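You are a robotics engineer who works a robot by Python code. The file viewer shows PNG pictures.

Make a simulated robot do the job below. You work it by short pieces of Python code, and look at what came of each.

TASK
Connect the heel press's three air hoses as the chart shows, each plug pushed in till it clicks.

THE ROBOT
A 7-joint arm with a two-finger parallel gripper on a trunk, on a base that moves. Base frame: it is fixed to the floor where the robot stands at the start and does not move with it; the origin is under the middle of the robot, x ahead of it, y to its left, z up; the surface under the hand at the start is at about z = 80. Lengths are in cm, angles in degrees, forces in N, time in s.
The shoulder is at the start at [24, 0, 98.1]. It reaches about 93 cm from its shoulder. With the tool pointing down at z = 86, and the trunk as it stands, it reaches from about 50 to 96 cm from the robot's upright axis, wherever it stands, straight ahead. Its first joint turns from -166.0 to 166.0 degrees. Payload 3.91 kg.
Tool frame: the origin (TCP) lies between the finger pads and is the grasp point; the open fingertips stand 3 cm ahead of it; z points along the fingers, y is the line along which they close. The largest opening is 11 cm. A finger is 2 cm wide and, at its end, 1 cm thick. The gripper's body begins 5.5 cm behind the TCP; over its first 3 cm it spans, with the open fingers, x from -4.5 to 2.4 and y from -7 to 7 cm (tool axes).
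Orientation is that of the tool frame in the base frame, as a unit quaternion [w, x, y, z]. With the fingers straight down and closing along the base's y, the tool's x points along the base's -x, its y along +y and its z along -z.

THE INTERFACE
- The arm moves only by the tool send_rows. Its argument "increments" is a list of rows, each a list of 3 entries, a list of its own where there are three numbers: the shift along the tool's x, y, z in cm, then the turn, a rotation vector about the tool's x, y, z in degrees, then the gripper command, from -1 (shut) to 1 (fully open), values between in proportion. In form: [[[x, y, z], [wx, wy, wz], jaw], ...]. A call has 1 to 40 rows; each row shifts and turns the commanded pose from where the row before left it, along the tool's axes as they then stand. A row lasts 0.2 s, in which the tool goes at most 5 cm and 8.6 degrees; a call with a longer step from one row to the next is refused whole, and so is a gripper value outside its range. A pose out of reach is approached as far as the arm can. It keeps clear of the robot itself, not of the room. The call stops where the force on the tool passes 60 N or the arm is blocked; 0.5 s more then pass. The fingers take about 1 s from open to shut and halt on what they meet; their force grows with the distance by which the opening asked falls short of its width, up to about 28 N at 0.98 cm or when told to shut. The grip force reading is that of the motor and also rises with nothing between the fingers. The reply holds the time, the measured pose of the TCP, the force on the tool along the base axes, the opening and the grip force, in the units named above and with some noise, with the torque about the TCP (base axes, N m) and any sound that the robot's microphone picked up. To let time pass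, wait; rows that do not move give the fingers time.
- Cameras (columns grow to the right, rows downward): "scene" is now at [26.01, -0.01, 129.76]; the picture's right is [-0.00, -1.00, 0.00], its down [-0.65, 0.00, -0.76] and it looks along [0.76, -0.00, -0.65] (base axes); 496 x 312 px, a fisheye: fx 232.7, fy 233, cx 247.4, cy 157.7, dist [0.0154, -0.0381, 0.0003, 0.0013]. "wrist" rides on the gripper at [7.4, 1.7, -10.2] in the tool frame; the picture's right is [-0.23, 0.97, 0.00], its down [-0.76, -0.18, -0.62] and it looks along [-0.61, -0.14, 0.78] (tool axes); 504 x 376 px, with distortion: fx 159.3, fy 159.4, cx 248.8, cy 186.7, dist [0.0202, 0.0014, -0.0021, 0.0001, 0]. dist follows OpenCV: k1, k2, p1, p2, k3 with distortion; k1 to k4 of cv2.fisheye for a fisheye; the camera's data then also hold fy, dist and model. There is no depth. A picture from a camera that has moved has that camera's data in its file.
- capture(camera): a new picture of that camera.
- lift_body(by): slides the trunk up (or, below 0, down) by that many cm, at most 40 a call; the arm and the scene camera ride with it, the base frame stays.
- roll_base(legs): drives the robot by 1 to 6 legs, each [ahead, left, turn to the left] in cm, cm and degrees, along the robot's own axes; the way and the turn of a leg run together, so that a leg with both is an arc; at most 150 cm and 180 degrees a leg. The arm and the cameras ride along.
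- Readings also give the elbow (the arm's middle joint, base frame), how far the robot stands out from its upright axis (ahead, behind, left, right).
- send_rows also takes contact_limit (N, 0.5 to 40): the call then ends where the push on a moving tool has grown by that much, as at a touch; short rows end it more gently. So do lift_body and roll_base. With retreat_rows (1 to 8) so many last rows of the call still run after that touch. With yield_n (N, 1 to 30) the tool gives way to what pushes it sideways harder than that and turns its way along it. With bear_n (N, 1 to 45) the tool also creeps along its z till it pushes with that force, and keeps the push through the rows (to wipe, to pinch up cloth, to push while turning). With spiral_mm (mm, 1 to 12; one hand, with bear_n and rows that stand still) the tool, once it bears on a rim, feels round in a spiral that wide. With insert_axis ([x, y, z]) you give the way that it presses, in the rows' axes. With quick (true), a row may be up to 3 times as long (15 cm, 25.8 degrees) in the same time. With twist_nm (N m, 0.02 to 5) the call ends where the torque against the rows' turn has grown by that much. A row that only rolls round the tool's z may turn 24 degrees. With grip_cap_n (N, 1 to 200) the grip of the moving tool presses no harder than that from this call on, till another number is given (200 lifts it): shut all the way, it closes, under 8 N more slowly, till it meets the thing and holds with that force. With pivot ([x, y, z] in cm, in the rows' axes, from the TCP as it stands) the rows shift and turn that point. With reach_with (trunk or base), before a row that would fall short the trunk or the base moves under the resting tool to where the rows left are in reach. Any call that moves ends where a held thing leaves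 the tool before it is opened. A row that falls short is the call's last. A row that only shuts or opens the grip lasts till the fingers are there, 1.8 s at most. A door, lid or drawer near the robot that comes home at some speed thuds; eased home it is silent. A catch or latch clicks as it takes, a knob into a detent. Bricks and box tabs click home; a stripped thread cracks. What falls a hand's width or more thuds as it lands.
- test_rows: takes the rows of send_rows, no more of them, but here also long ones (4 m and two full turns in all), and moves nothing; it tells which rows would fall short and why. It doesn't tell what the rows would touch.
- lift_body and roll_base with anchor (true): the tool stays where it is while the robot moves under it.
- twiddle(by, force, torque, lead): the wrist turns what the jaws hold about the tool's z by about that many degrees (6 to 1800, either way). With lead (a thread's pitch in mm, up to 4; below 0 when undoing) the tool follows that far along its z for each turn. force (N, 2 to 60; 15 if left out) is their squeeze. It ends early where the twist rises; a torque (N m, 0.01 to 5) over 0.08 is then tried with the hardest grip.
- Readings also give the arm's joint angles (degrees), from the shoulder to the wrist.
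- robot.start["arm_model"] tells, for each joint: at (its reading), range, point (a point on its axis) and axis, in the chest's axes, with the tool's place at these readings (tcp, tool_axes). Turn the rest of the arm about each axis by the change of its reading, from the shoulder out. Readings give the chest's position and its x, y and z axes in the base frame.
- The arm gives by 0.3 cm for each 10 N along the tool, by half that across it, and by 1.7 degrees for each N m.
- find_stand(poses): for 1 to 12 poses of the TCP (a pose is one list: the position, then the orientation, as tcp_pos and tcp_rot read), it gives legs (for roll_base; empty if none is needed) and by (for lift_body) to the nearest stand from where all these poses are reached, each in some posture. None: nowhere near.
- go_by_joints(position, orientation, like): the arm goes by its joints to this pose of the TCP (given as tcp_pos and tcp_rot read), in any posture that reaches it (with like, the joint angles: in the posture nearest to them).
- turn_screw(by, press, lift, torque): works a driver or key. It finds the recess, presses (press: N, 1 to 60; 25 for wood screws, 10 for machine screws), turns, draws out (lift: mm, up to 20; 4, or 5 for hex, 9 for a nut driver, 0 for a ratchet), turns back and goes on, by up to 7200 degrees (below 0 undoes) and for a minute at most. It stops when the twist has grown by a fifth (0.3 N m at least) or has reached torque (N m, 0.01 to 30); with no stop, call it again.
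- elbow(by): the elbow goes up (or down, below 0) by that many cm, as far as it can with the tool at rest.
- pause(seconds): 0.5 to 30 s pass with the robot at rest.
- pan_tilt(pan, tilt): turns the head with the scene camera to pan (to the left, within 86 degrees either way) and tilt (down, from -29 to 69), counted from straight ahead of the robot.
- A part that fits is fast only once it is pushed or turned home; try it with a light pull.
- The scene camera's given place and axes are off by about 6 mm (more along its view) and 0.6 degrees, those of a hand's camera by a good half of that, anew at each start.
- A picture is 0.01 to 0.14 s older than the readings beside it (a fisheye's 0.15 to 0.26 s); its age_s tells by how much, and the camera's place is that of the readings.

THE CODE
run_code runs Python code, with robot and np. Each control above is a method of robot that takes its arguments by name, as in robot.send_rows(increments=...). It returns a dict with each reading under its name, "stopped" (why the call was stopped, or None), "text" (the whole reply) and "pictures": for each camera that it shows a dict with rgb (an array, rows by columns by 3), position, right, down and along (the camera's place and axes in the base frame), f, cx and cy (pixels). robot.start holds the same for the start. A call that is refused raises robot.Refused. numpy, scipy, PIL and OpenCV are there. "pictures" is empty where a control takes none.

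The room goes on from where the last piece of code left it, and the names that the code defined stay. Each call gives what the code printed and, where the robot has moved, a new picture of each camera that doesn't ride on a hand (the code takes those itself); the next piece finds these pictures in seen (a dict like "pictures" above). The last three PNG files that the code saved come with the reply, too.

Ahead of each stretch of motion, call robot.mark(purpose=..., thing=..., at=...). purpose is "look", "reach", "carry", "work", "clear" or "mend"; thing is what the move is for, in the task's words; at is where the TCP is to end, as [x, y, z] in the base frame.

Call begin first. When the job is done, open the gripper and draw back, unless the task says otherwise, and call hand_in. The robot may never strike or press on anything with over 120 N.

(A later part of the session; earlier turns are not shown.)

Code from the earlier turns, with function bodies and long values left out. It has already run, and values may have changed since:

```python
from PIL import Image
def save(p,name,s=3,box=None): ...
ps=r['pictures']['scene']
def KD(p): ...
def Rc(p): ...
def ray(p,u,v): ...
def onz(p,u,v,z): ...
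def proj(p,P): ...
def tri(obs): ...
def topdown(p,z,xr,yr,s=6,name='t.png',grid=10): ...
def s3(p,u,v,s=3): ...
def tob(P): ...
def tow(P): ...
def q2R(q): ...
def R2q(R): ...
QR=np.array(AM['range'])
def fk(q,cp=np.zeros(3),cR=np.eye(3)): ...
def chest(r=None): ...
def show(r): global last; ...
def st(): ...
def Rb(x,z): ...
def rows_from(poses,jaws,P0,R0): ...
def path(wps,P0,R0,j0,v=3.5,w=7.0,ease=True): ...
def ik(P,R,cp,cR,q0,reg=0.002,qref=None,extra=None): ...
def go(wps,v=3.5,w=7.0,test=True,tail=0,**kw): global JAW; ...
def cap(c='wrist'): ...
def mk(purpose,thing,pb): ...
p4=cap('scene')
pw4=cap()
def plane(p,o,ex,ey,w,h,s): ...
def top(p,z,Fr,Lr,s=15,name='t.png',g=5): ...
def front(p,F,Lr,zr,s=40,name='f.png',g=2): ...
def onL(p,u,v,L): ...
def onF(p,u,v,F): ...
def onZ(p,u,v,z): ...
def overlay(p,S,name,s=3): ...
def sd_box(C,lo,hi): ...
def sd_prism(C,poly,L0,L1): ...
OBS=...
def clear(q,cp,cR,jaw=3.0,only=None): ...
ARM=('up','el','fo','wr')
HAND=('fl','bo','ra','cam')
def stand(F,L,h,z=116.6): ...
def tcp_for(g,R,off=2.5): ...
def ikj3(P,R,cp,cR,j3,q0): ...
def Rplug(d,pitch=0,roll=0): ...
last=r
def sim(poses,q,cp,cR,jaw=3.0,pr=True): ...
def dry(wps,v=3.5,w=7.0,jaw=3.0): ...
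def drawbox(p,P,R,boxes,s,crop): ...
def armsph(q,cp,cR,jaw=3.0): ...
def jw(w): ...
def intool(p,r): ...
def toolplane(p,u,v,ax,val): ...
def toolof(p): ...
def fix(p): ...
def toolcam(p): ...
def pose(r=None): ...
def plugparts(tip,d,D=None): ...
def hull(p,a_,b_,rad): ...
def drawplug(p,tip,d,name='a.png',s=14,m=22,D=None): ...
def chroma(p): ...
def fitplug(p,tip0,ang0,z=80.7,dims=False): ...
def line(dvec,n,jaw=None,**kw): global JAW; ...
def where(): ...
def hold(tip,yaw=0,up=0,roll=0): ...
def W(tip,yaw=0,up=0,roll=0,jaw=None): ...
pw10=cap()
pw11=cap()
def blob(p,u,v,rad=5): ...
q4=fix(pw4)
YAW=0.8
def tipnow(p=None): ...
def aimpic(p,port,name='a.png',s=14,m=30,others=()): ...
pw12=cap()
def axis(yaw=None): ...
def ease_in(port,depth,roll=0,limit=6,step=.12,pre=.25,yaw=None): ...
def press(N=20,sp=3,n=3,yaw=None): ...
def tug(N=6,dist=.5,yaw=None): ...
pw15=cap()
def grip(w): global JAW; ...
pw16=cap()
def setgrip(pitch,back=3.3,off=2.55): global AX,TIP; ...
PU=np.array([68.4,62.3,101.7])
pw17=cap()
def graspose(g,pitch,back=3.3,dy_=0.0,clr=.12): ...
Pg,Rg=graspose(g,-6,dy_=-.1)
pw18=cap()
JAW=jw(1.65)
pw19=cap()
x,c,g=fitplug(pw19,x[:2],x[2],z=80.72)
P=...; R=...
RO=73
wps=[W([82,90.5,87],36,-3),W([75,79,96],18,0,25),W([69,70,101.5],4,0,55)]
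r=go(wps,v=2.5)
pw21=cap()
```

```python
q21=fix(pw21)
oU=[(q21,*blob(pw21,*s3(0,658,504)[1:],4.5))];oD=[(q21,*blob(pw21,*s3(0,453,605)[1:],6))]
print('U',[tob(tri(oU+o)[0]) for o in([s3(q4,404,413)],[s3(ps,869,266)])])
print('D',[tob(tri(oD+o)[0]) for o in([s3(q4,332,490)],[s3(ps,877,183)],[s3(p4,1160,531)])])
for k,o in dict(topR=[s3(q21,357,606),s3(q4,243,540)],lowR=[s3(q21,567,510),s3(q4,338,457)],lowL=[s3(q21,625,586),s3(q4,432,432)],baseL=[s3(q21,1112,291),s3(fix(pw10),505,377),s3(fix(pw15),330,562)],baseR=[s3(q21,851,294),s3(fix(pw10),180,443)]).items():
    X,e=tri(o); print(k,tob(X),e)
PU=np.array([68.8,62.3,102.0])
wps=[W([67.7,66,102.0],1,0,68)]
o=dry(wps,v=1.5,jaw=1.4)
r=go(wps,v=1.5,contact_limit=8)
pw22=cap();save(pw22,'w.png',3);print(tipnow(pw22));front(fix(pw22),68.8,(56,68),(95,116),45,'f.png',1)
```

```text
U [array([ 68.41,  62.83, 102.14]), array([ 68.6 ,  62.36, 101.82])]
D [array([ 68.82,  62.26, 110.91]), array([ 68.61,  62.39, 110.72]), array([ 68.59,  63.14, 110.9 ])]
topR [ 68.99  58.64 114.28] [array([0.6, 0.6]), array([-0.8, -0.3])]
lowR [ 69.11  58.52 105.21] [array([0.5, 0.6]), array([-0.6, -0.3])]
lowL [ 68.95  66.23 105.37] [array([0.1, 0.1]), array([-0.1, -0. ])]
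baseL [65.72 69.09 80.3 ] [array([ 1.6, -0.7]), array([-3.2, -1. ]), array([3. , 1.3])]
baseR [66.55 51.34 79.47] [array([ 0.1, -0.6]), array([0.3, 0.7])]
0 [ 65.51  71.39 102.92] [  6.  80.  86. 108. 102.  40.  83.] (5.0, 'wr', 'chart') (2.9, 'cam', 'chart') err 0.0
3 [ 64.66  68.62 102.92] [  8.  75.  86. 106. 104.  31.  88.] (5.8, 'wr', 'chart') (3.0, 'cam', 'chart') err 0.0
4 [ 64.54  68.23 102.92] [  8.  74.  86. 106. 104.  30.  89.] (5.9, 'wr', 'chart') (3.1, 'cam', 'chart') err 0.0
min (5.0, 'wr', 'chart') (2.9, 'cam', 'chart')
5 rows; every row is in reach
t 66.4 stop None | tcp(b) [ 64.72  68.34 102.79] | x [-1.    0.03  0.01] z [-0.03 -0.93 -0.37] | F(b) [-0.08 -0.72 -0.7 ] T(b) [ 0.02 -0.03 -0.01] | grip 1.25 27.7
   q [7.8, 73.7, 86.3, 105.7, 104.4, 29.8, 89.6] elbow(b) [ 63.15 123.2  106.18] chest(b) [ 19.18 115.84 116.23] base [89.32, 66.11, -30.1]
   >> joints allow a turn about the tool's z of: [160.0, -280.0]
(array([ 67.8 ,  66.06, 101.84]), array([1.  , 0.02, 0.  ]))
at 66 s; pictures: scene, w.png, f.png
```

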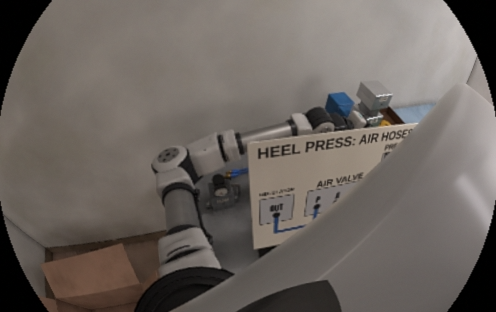

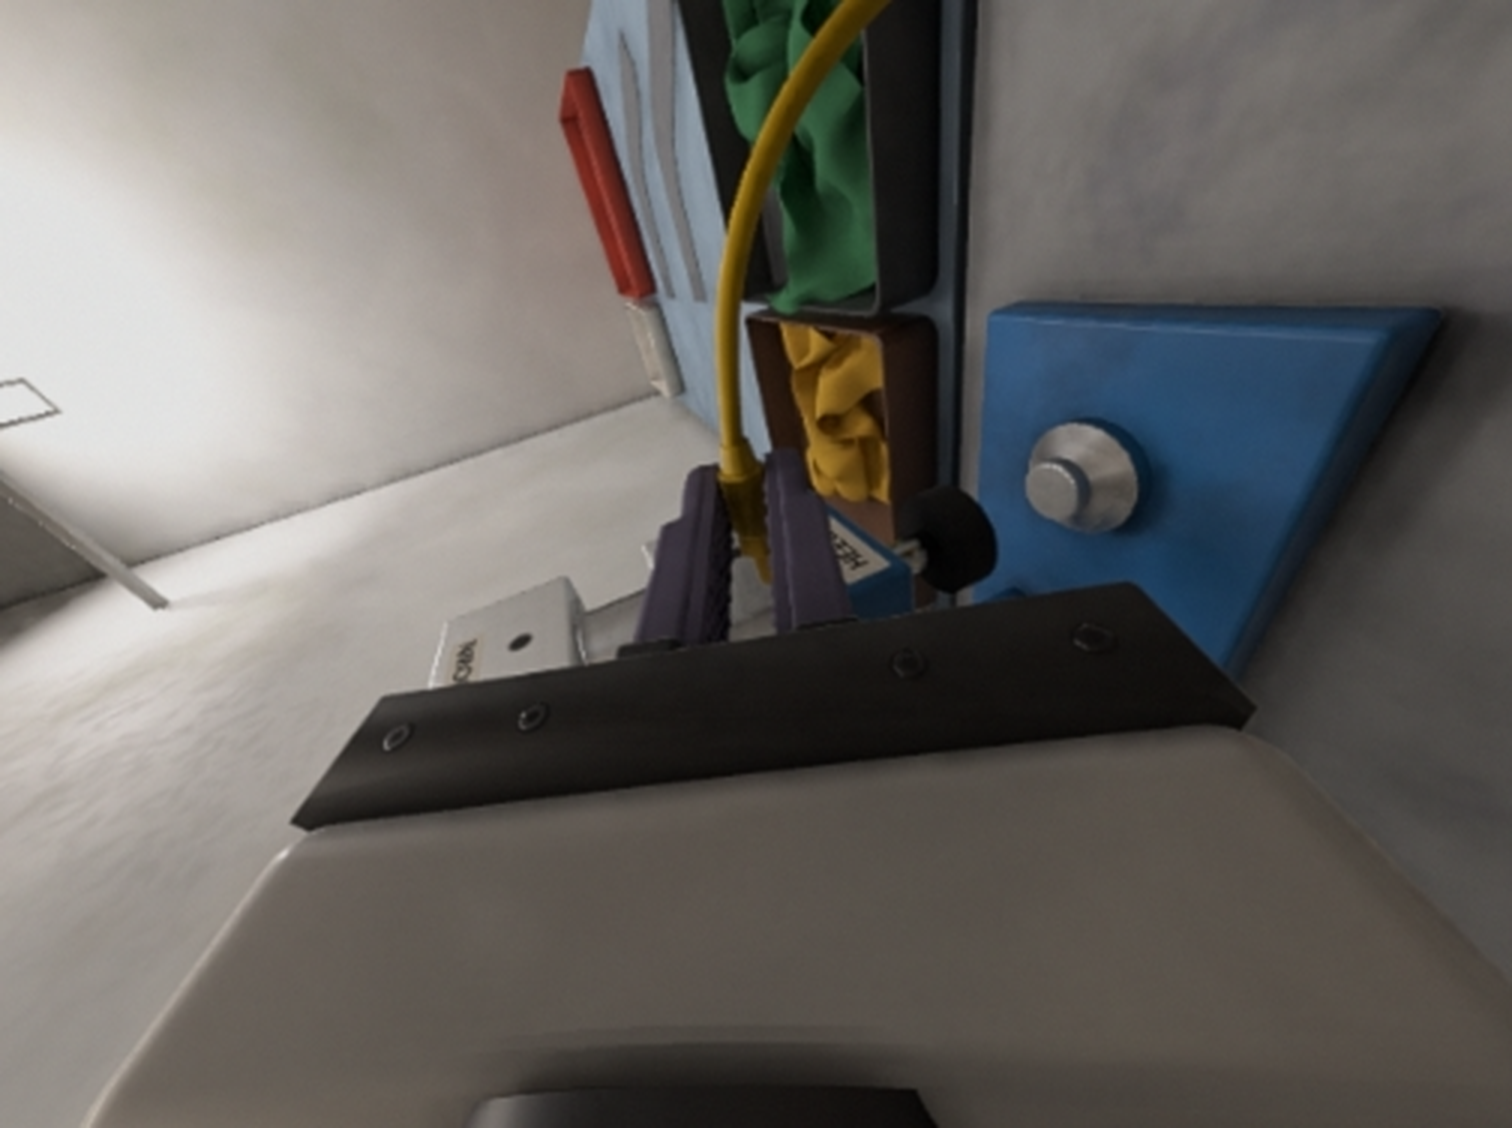

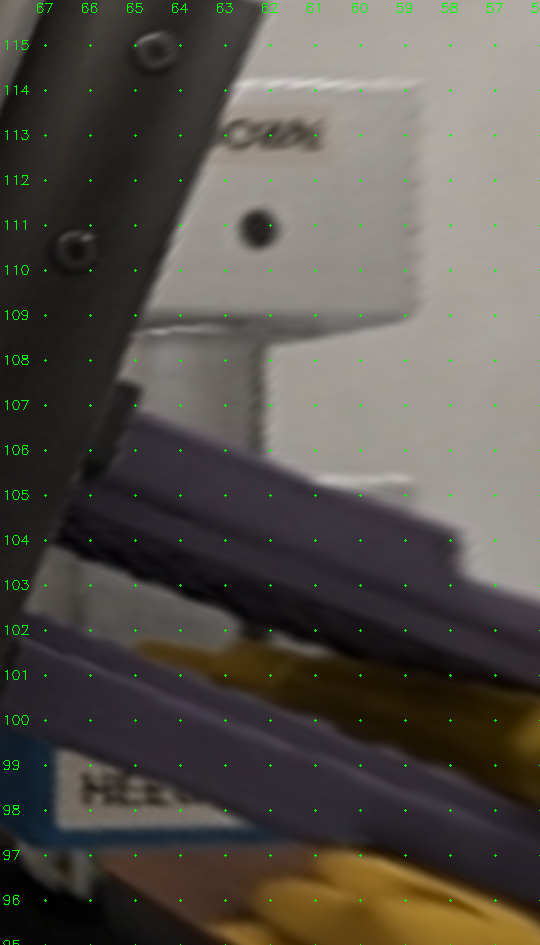

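```python
oD.append((fix(pw22),*blob(pw22,*s3(0,520,642)[1:],6)));X,e=tri(oD);print(tob(X),e)
PU=onF(*oU[0],68.8);PD=onF(*oD[1],68.8);print(PU,PD,onF(*oD[0],68.8))
OBS['pblk']=lambda C:sd_box(C,[68.8,58.2,96.5],[77.2,66.3,114.3])
RO=70
wps=[W(PU-[.55,0,0],YAW,0,RO)]
o=dry(wps+[W(PU+[1.4,0,0],YAW,0,RO)],v=1.,jaw=1.4)
r=go(wps,v=1.2,contact_limit=6)
pw23=cap();print(tipnow(pw23));aimpic(pw23,PU);front(fix(pw23),68.8,(56,68),(95,116),45,'f.png',1)
```

```text
[ 68.69  62.38 110.88] [array([0.3, 0.1]), array([-0.2, -0.1])]
[ 68.8   62.19 101.95] [ 68.8   62.27 110.91] [ 68.8   62.15 110.94]
0 [ 64.65  67.76 102.76] [  9.  74.  86. 105. 104.  30.  89.] (6.1, 'wr', 'chart') (2.9, 'cam', 'supR') err 0.0
3 [ 64.91  64.76 102.79] [ 13.  73.  85. 100. 104.  28.  90.] (6.5, 'wr', 'chart') (0.6, 'cam', 'supR') err 0.0
6 [ 66.62  64.46 102.79] [14. 74. 85. 97. 99. 27. 96.] (7.8, 'el', 'knob') (1.3, 'bo', 'pblk') err 0.0
7 [ 67.05  64.46 102.79] [14. 74. 85. 96. 97. 27. 98.] (7.8, 'el', 'knob') (1.3, 'bo', 'pblk') err 0.0
min (6.1, 'wr', 'chart') (0.6, 'cam', 'supR')
8 rows; every row is in reach
t 68.5 stop None | tcp(b) [ 65.29  64.42 102.94] | x [-1.    0.04  0.02] z [-0.04 -0.94 -0.35] | F(b) [-0.56 -0.05 -0.6 ] T(b) [ 0.02 -0.07 -0.03] | grip 1.25 27.7
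   q [13.6, 73.4, 85.2, 99.4, 103.5, 27.5, 91.1] elbow(b) [ 63.33 119.7  106.5 ] chest(b) [ 19.18 115.86 116.23] base [89.32, 66.11, -30.1]
   >> joints allow a turn about the tool's z of: [160.0, -290.0]
(array([ 68.21,  62.32, 102.1 ]), array([ 1.  ,  0.01, -0.  ]))
at 69 s; pictures: scene, a.png, f.png
```

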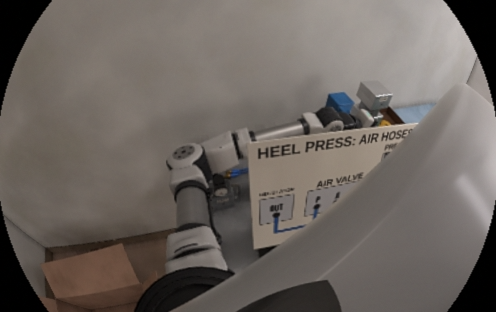

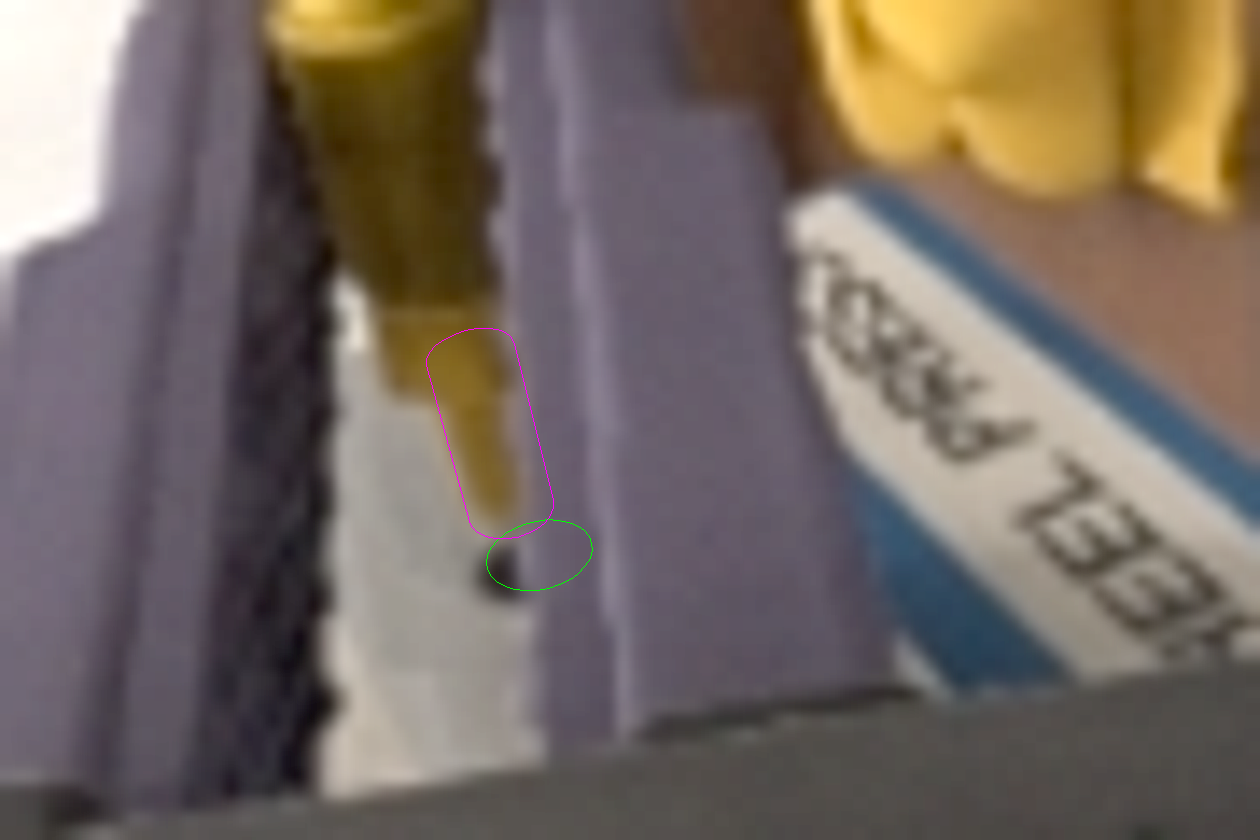

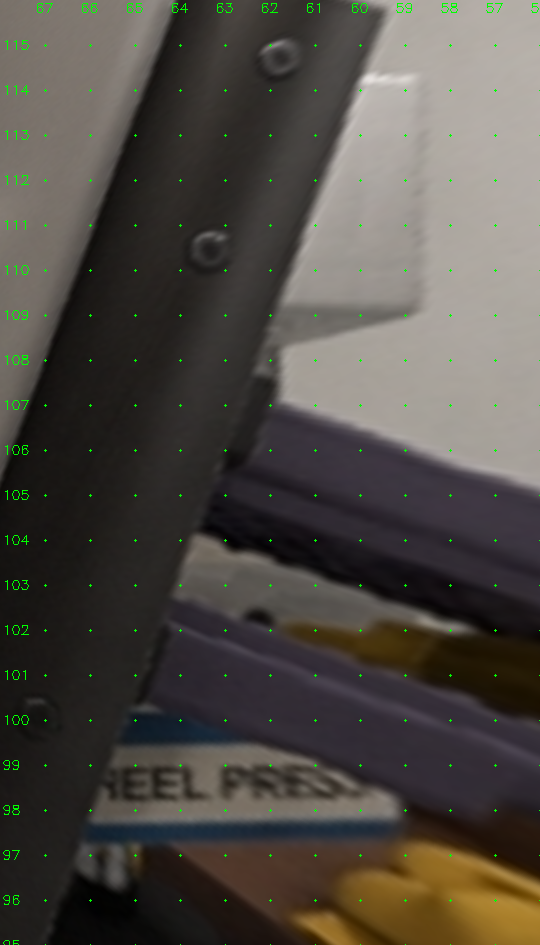

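```python
PU=np.array([68.8,62.29,102.06])
mk('work','yellow air hose plug into press port UP',hold(PU+axis()*1.35,YAW,0,RO)[0])
r=ease_in(PU,1.6,RO,limit=9)
pw24=cap();aimpic(pw24,PU)
```

```text
t 71.2 stop stopped in row 11: the force on the tool changed by as much as was asked; the commanded pose now lies on the row's line, as far along as the tool got | tcp(b) [ 66.06  64.44 102.74] | x [-1.    0.03  0.01] z [-0.03 -0.94 -0.35] | F(b) [0.74 1.99 0.3 ] T(b) [ 0.01 -0.06  0.06] | grip 1.26 28.3
   q [13.7, 73.7, 85.1, 98.2, 101.9, 27.3, 93.0] elbow(b) [ 63.57 119.56 106.32] chest(b) [ 19.18 115.86 116.23] base [89.32, 66.1, -30.1]
   >> joints allow a turn about the tool's z of: [160.0, -290.0]
   >> stopped in row 11: the force on the tool changed by as much as was asked; the commanded pose now lies on the row's line, as far along as the tool got
   tip (array([ 69.07,  62.32, 102.14]), array([1.  , 0.02, 0.  ]))
at 71 s; pictures: scene, a.png
```

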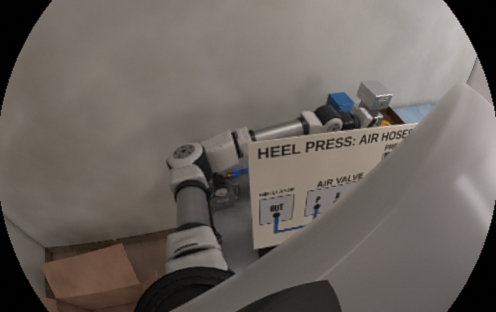

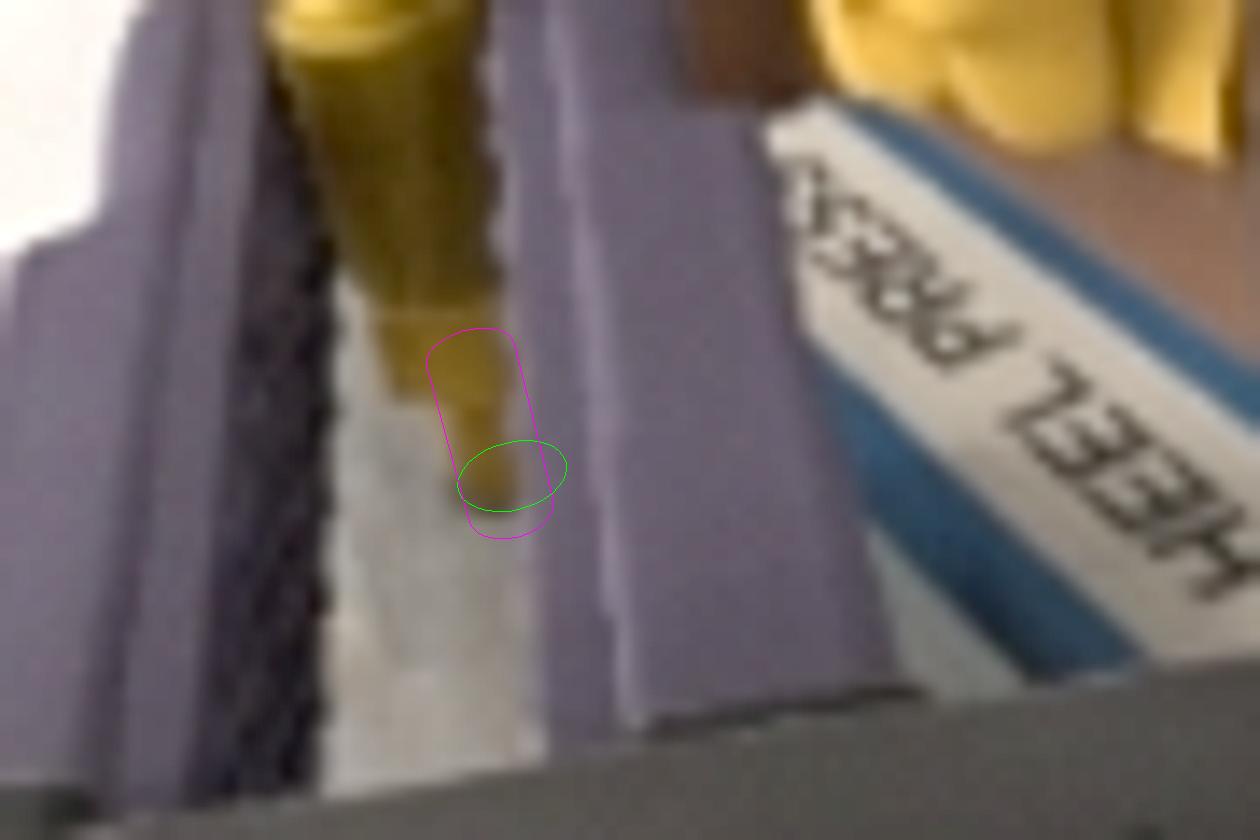

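```python
def push(dist,side=(0,0,0),limit=25,step=.1,yaw=None):
    P,R=pose();rows=[]
    if np.linalg.norm(side)>0: rows+=[[[float(v) for v in R.T@tow(side)/2],[0,0,0],JAW]]*2
    n=int(round(dist/step));rows+=[[[float(v) for v in R.T@tow(axis(yaw))*dist/n],[0,0,0],JAW]]*n
    r=robot.send_rows(increments=rows,contact_limit=limit);show(r);print('   tip',tipnow());return r
r=push(1.5,(0,.15,.04),limit=14)
pw25=cap();aimpic(pw25,PU)
```

```text
t 75.3 stop stopped in row 17: the force on the tool changed by as much as was asked; the commanded pose now lies on the row's line, as far along as the tool got | tcp(b) [ 66.64  64.57 102.86] | x [-1.    0.04  0.02] z [-0.04 -0.94 -0.34] | F(b) [-3.04  1.35 -0.2 ] T(b) [ 0.04  0.   -0.07] | grip 1.26 28.1
   q [13.7, 73.7, 84.8, 96.8, 98.3, 27.2, 96.6] elbow(b) [ 63.57 119.56 106.32] chest(b) [ 19.16 115.85 116.23] base [89.32, 66.1, -30.1]
   >> joints allow a turn about the tool's z of: [80.0, -290.0]
   >> stopped in row 17: the force on the tool changed by as much as was asked; the commanded pose now lies on the row's line, as far along as the tool got
   tip (array([ 69.81,  62.47, 102.03]), array([ 1.  ,  0.01, -0.  ]))
at 75 s; pictures: scene, a.png
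```

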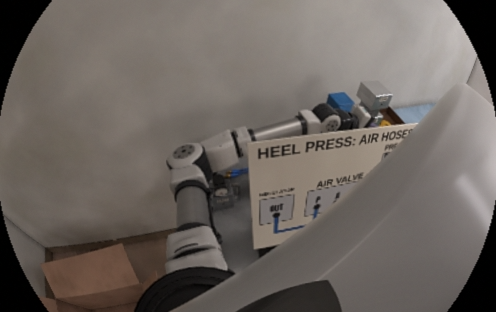

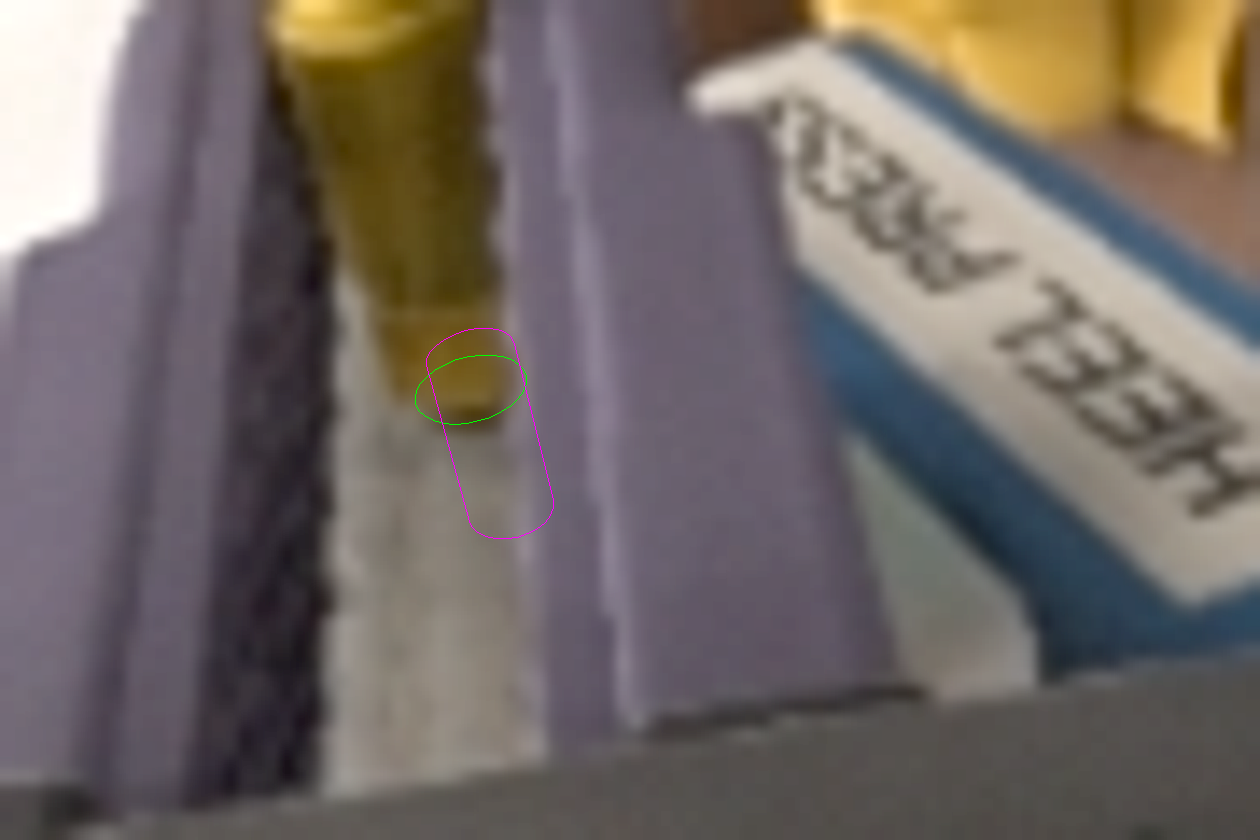

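```python
r=push(1.9,(0,.05,0),limit=23,step=.13)
pw26=cap();aimpic(pw26,PU)
```

```text
t 79.2 stop stopped in row 17: the force on the tool changed by as much as was asked; the commanded pose now lies on the row's line, as far along as the tool got | tcp(b) [ 67.13  64.49 102.86] | x [-1.    0.05  0.02] z [-0.05 -0.94 -0.34] | F(b) [-4.72 -0.37  0.8 ] T(b) [-0.03 -0.05 -0.11] | grip 1.26 27.8
   q [13.9, 73.7, 84.5, 95.7, 95.6, 27.5, 99.7] elbow(b) [ 63.38 119.45 106.49] chest(b) [ 19.14 115.85 116.24] base [89.32, 66.09, -30.1]
   >> joints allow a turn about the tool's z of: [70.0, -280.0]
   >> heard: snap
   >> stopped in row 17: the force on the tool changed by as much as was asked; the commanded pose now lies on the row's line, as far along as the tool got
   tip (array([ 70.23,  62.45, 102.04]), array([ 1.,  0., -0.]))
at 79 s; pictures: scene, a.png
```

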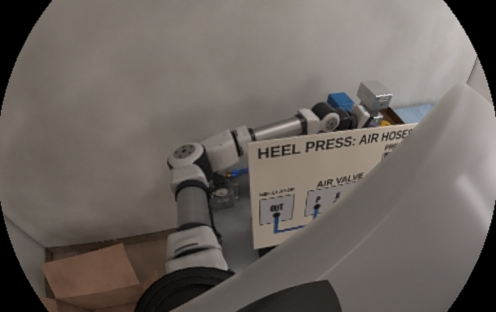

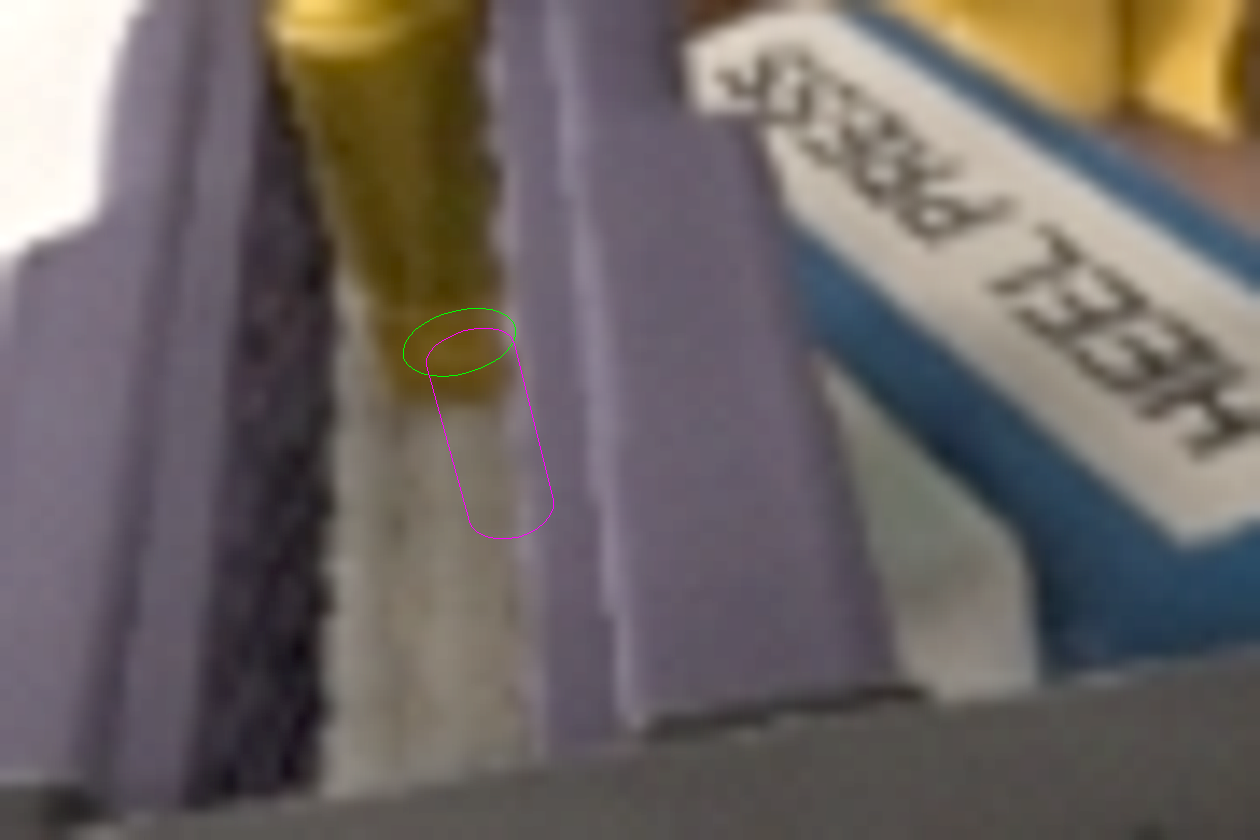

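```python
mk('work','yellow air hose plug in press port UP (light pull)',tob(pose()[0]))
t0=tipnow()[0];r=line(-axis()*1.0,14,contact_limit=11);print('moved',tipnow()[0]-t0)
def simw(wps,q,cp,cR,v=3.0,jaw=2.5,name='',pr=False):
    P,R,_,_=fk(q,cp,cR);rows,poses=path(wps,P,R,0,v);o=sim(poses,np.array(q,float),cp,cR,jaw,pr)
    Q=np.array([x[0] for x in o]);mar=np.minimum(Q-QR[:,0],QR[:,1]-Q).min(0)
    print(' ',name,'q',np.round(o[-1][0]),'arm',min(x[1] for x in o),'hand',min(x[2] for x in o),'err %.1f'%max(x[3] for x in o),'lim j%d %.0f'%(mar.argmin()+1,mar.min()),'elbow',tob(fk(o[-1][0],cp,cR)[2][3]).round());return o[-1][0]
def simbase(q,s0,s1,anchor,name=''):
    P,R,_,_=fk(q,*stand(*s0));o=[]
    for t in np.linspace(0,1,13)[1:]:
        cp,cR=stand(*(np.array(s0)*(1-t)+np.array(s1)*t))
        if anchor: x=sim([(P,R)],q,cp,cR,2.5,False)[0];q=x[0];o.append(x)
        else: o.append((q,clear(q,cp,cR,2.5,ARM),clear(q,cp,cR,2.5,HAND),0))
    print(' ',name,'q',np.round(q),'arm',min(x[1] for x in o),'hand',min(x[2] for x in o),'err %.1f'%max(x[3] for x in o),'tcp',tob(fk(q,cp,cR)[0]).round());return q
S0=(6.2,111.0,20.2,116.2);print(tob(stand(*S0)[0]),tob(chest()[0]))
P,R=pose();Pb=tob(P);Rdn=Rplug([1,0,0])
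out=[(Pb-tob(R[:,2])*5,R,None),([66,77,111],Rplug([1,0,0],0,35),None),([65,88,126],Rplug([1,.3,0],4,0),None)]
qa=simw(out,last['joint angles'],*chest(),name='out')
setgrip(2);RL=Rplug([0,1,0],2)
for S1 in [(-14,80,0),(-20,85,-5),(-16,88,-15),(-22,78,5)]:
    print(S1);S1=S1+(116.2,);q=simbase(qa,S0,S1,False,'back');c=stand(*S1);Pn=tob(fk(q,*c)[0])
    q=simw([([33,88,108],Rplug([.4,1,0]),None),([34.3,97.7,90],RL,None),([34.3,97.7,83.2],RL,None)],q,*c,name='r1')
    q=simw([W([34.5,98,92],85),W([38,76,112],50),W([52,61,116],10),W([63,61,112],0),W(PD+[1.4,0,0],YAW)],q,*c,name='DOWN')
    q=simw([([66.5,62.3,118],Rdn,None),([54,60,122],Rdn,None),([38,78,112],Rplug([1,1,0]),None),([38,95,92],RL,None),([38,97.5,83.2],RL,None)],q,*c,name='r2')
    q=simw([W([37,98,92],85),W([38,76,113],50),W([52,60,123],10),W([66,66,123.5],0)],q,*c,name='over')
    q=simbase(q,S1,S0,True,'in');c=stand(*S0)
    q=simw([W([70,78,115],0),W([68,88,97],0),W([64.8,92.5,89],0),W([64.8,92.5,83.7],0),W([66.9,92.5,83.7],0)],q,*c,name='A')
```

```text
t 81.9 stop stopped in row 11: the force on the tool changed by as much as was asked; the commanded pose now lies on the row's line, as far along as the tool got | tcp(b) [ 67.09  64.47 102.84] | x [-1.    0.03  0.02] z [-0.04 -0.94 -0.34] | F(b) [ 0.94 -1.69  0.5 ] T(b) [ 0.01  0.   -0.02] | grip 1.26 28.3
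   q [13.7, 73.8, 84.9, 96.4, 98.3, 26.8, 97.0] elbow(b) [ 63.48 119.62 106.45] chest(b) [ 19.19 115.85 116.23] base [89.31, 66.12, -30.1]
   >> joints allow a turn about the tool's z of: [70.0, -290.0]
   >> stopped in row 11: the force on the tool changed by as much as was asked; the commanded pose now lies on the row's line, as far along as the tool got
moved [ 0.01 -0.16  0.06]
[ 19.06 115.73 116.2 ] [ 19.19 115.85 116.23]
  out q [  9. 120.  72.  90.  63. 107.  76.] arm (5.6, 'wr', 'chart') hand (0.0, 'cam', 'chart') err 0.0 lim j2 4 elbow [ 59. 122. 135.]
(-14, 80, 0)
  back q [  9. 120.  72.  90.  63. 107.  76.] arm (9.2, 'up', 'chart') hand (12.3, 'bo', 'chart') err 0.0 tcp [ 33.  38. 126.]
  r1 q [-92. 108. 124. 138. 105.  56.  44.] arm (9.7, 'wr', 'chart') hand (5.6, 'bo', 'chart') err 1.4 lim j2 3 elbow [ 11. 115. 125.]
  DOWN q [-21. 109.  87.  74.  74.  97. 125.] arm (7.8, 'fo', 'chart') hand (1.6, 'bo', 'chart') err 2.1 lim j2 3 elbow [ 43.  89. 128.]
  r2 q [-93.  95. 115. 133. 106.  70.  48.] arm (6.3, 'wr', 'chart') hand (1.9, 'bo', 'chart') err 0.0 lim j2 5 elbow [ 11. 116. 118.]
  over q [-26. 115.  74.  73.  71. 110. 126.] arm (6.8, 'wr', 'chart') hand (2.2, 'bo', 'chart') err 0.5 lim j2 3 elbow [ 40.  91. 132.]
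  in q [ 55. 118.  91.  42.  72. 110. 101.] arm (7.7, 'el', 'chart') hand (13.4, 'bo', 'chart') err 0.0 tcp [ 63.  66. 126.]
  A q [  3.  95. 108. 115.  95.  72.  82.] arm (0.9, 'wr', 'chart') hand (-0.5, 'cam', 'chart') err 0.0 lim j2 6 elbow [ 64. 127. 118.]
(-20, 85, -5)
  back q [  9. 120.  72.  90.  63. 107.  76.] arm (9.6, 'el', 'chart') hand (12.3, 'bo', 'chart') err 0.0 tcp [ 23.  39. 126.]
  r1 q [-100.   70.  104.  132.  116.   94.   52.] arm (9.9, 'wr', 'chart') hand (5.6, 'bo', 'chart') err 0.0 lim j2 4 elbow [  4. 117. 103.]
  DOWN q [-12. 100.  76.  50.  92. 106. 135.] arm (5.3, 'fo', 'chart') hand (1.6, 'bo', 'chart') err 0.0 lim j6 3 elbow [ 39.  84. 123.]
  r2 q [-92.  79. 105. 126. 109.  85.  49.] arm (6.1, 'fo', 'chart') hand (1.9, 'bo', 'chart') err 0.0 lim j6 3 elbow [  9. 118. 108.]
  over q [-17. 114.  78.  52.  79. 112. 136.] arm (6.8, 'wr', 'chart') hand (2.2, 'bo', 'chart') err 0.0 lim j6 3 elbow [ 36.  87. 132.]
  in q [ 55. 117.  87.  42.  75. 111. 101.] arm (7.0, 'el', 'chart') hand (13.4, 'bo', 'chart') err 0.0 tcp [ 63.  66. 126.]
  A q [  1.  90. 105. 115.  98.  77.  82.] arm (0.9, 'wr', 'chart') hand (-0.5, 'cam', 'chart') err 0.0 lim j6 5 elbow [ 64. 128. 115.]
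(-16, 88, -15)
  back q [  9. 120.  72.  90.  63. 107.  76.] arm (9.1, 'up', 'chart') hand (12.3, 'bo', 'chart') err 0.0 tcp [ 19.  35. 126.]
  r1 q [-119.   65.  105.  136.  119.   99.   57.] arm (10.0, 'wr', 'chart') hand (5.6, 'bo', 'chart') err 0.0 lim j6 3 elbow [  3. 114. 100.]
  DOWN q [-29.  99.  74.  64.  90. 107. 128.] arm (4.0, 'fo', 'chart') hand (1.6, 'bo', 'chart') err 0.1 lim j4 3 elbow [ 42.  87. 123.]
  r2 q [-108.   78.  107.  130.  111.   87.   50.] arm (4.8, 'fo', 'chart') hand (1.9, 'bo', 'chart') err 0.0 lim j6 3 elbow [  8. 117. 108.]
  over q [-34. 114.  75.  64.  76. 112. 129.] arm (6.8, 'wr', 'chart') hand (2.2, 'bo', 'chart') err 0.0 lim j6 3 elbow [ 39.  89. 131.]
  in q [ 55. 117.  89.  42.  74. 110. 101.] arm (7.3, 'el', 'chart') hand (13.4, 'bo', 'chart') err 0.0 tcp [ 63.  66. 126.]
  A q [  2.  92. 106. 115.  97.  75.  82.] arm (0.9, 'wr', 'chart') hand (-0.5, 'cam', 'chart') err 0.0 lim j6 5 elbow [ 64. 127. 116.]
(-22, 78, 5)
  back q [  9. 120.  72.  90.  63. 107.  76.] arm (9.7, 'el', 'chart') hand (12.3, 'bo', 'chart') err 0.0 tcp [ 29.  40. 126.]
  r1 q [-89.  72. 102. 126. 113.  92.  56.] arm (10.0, 'wr', 'chart') hand (5.6, 'bo', 'chart') err 0.0 lim j2 4 elbow [  3. 114. 104.]
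  DOWN q [ -2. 101.  77.  45.  92. 105. 141.] arm (6.1, 'fo', 'chart') hand (1.6, 'bo', 'chart') err 0.0 lim j6 4 elbow [ 37.  81. 124.]
  r2 q [-82.  79. 104. 120. 108.  85.  54.] arm (6.5, 'wr', 'chart') hand (1.9, 'bo', 'chart') err 0.0 lim j6 4 elbow [  7. 115. 109.]
  over q [ -8. 114.  80.  46.  80. 112. 142.] arm (6.9, 'wr', 'chart') hand (2.2, 'bo', 'chart') err 0.0 lim j6 3 elbow [ 34.  84. 132.]
  in q [ 55. 117.  87.  42.  76. 111. 101.] arm (7.0, 'el', 'chart') hand (13.4, 'bo', 'chart') err 0.0 tcp [ 63.  66. 126.]
  A q [  1.  90. 105. 115.  98.  77.  83.] arm (0.9, 'wr', 'chart') hand (-0.5, 'cam', 'chart') err 0.0 lim j6 5 elbow [ 64. 128. 115.]
at 82 s; pictures: scene
```

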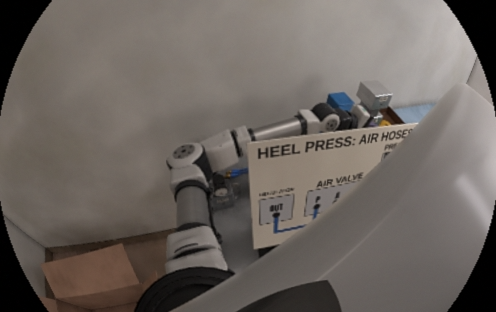

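```python
P,R=pose();Pb=tob(P)
out=[(Pb-tob(R[:,2])*5+[.3,0,0],R,None),([70,79,111],Rplug([1,0,0],0,35),None),([70,97,123],Rplug([1,.5,0],4,5),None)]
o=dry(out,v=3.0)
mk('clear','yellow air hose plug in press port UP',out[-1][0])
grip(3.0)
r=go(out,v=3.0)
pw27=cap();save(pw27,'w.png',3);top(fix(pw27),80.7,(45,96),(50,122),18,'t.png',5)
```

```text
0 [ 67.15  65.58 103.27] [12. 74. 85. 98. 98. 27. 97.] (8.4, 'el', 'knob') (2.5, 'bo', 'pblk') err 0.0
3 [ 68.23  72.14 106.22] [  4.  81.  83. 104.  91.  38.  95.] (7.3, 'wr', 'chart') (4.9, 'cam', 'chart') err 0.0
6 [ 69.89  77.53 110.  ] [  4.  95.  80. 101.  80.  59.  95.] (9.3, 'fo', 'chart') (4.0, 'cam', 'chart') err 0.0
9 [ 70.    84.05 114.34] [ -0. 105.  78. 102.  73.  73.  87.] (12.2, 'fo', 'chart') (5.1, 'cam', 'chart') err 0.0
12 [ 70.    91.4  119.24] [ -5. 115.  75. 101.  66.  86.  80.] (16.7, 'fo', 'chart') (9.7, 'cam', 'chart') err 0.0
15 [ 70.  97. 123.] [-10. 121.  73.  99.  62.  96.  78.] (18.4, 'up', 'chart') (12.8, 'bo', 'chart') err 0.0
min (7.3, 'wr', 'chart') (2.5, 'bo', 'pblk')
16 rows; every row is in reach
t 82.7 stop None | tcp(b) [ 67.2   64.74 102.72] | x [-1.    0.03  0.02] z [-0.04 -0.94 -0.34] | F(b) [-0.26  0.47 -0.5 ] T(b) [-0.02 -0.02 -0.02] | grip 2.97 0.0
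   q [13.5, 73.7, 85.0, 96.7, 98.5, 26.8, 96.8] elbow(b) [ 63.32 119.77 106.6 ] chest(b) [ 19.17 115.85 116.23] base [89.32, 66.11, -30.1]
   >> mean force: [-0.16, -1.17, -0.37]
   >> joints allow a turn about the tool's z of: [70.0, -290.0]
t 86.5 stop None | tcp(b) [ 70.09  96.85 122.85] | x [-0.89 -0.45 -0.07] z [ 0.1  -0.05 -0.99] | F(b) [-0.23  0.19  0.  ] T(b) [-0.01 -0.   -0.02] | grip 2.97 0.0
   q [-7.3, 114.7, 69.3, 98.5, 66.8, 101.1, 74.8] elbow(b) [ 58.71 131.26 132.29] chest(b) [ 19.17 115.85 116.2 ] base [89.32, 66.11, -30.1]
   >> joints allow a turn about the tool's z of: [100.0, -250.0]
at 87 s; pictures: scene, w.png, t.png
```

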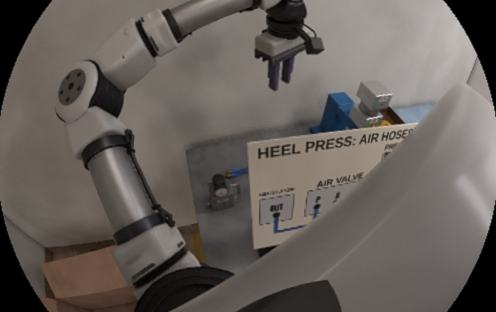

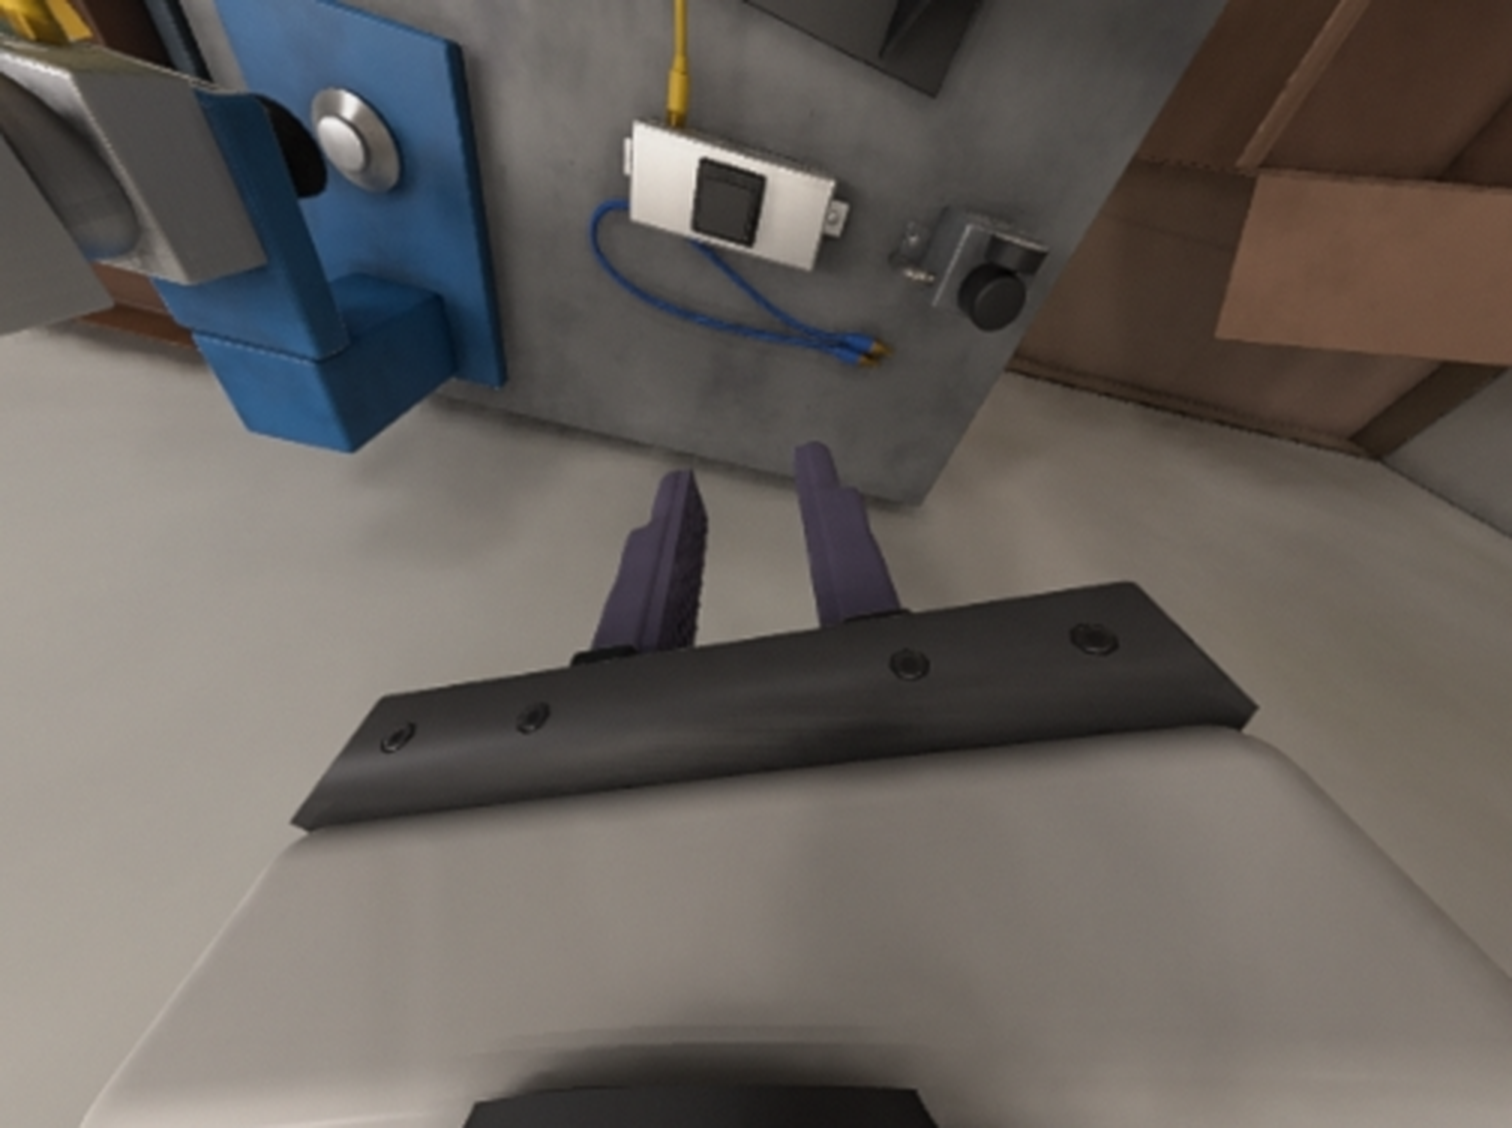

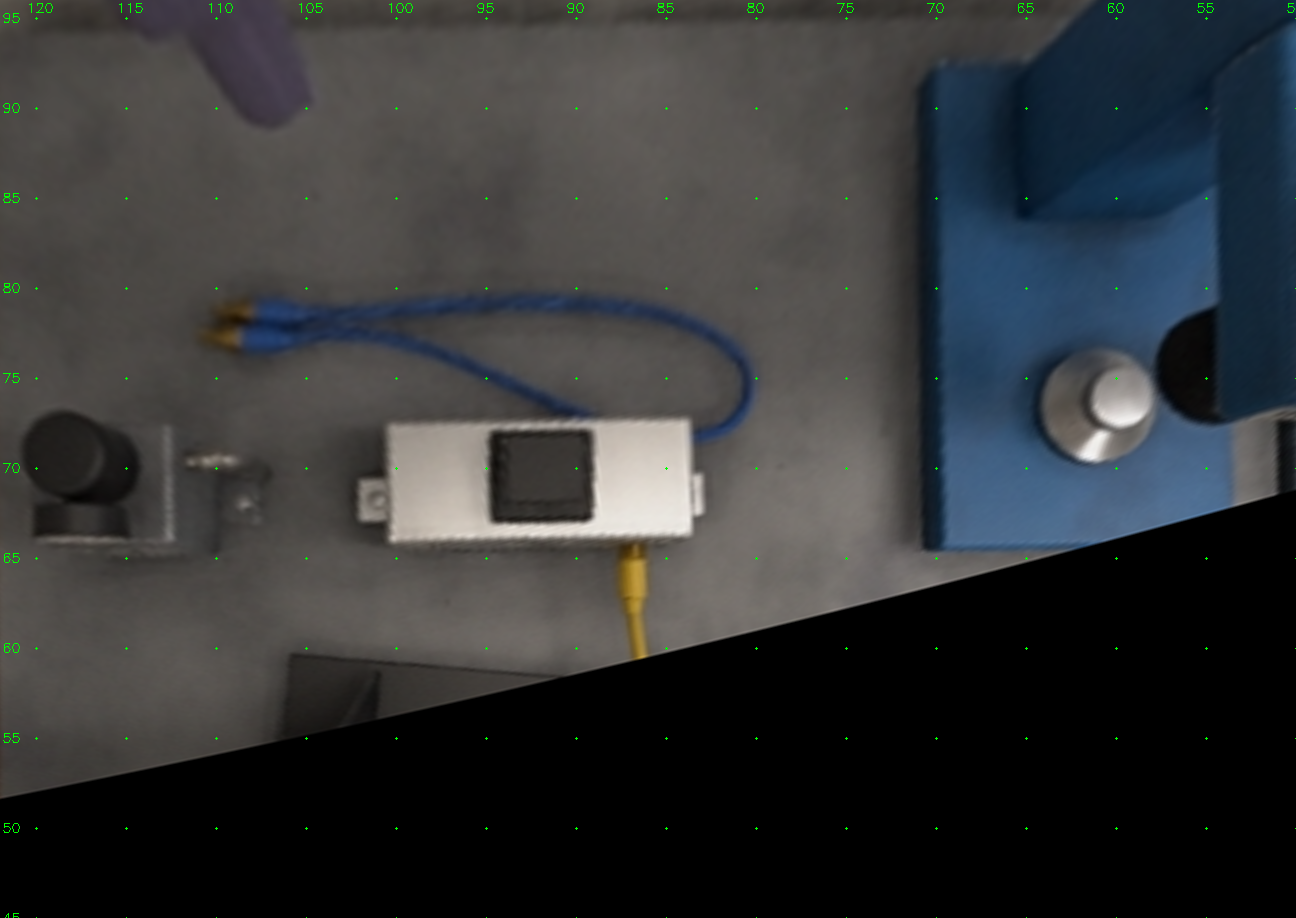

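```python
p6=cap('scene');save(p6,'s.png',3)
ims=[top(fix(p),80.4,(48,66),(62,112),24,None,2) for p in(pw4,pw10,pw11,pw15)]
Image.fromarray(np.vstack(ims)).save('a.png')
ims=[top(fix(p),80.4,(48,66),(62,112),24,None,2) for p in(pw12,pw16,pw27)]
Image.fromarray(np.vstack(ims)).save('b.png')
```

```text
at 87 s; pictures: s.png, a.png, b.png
```

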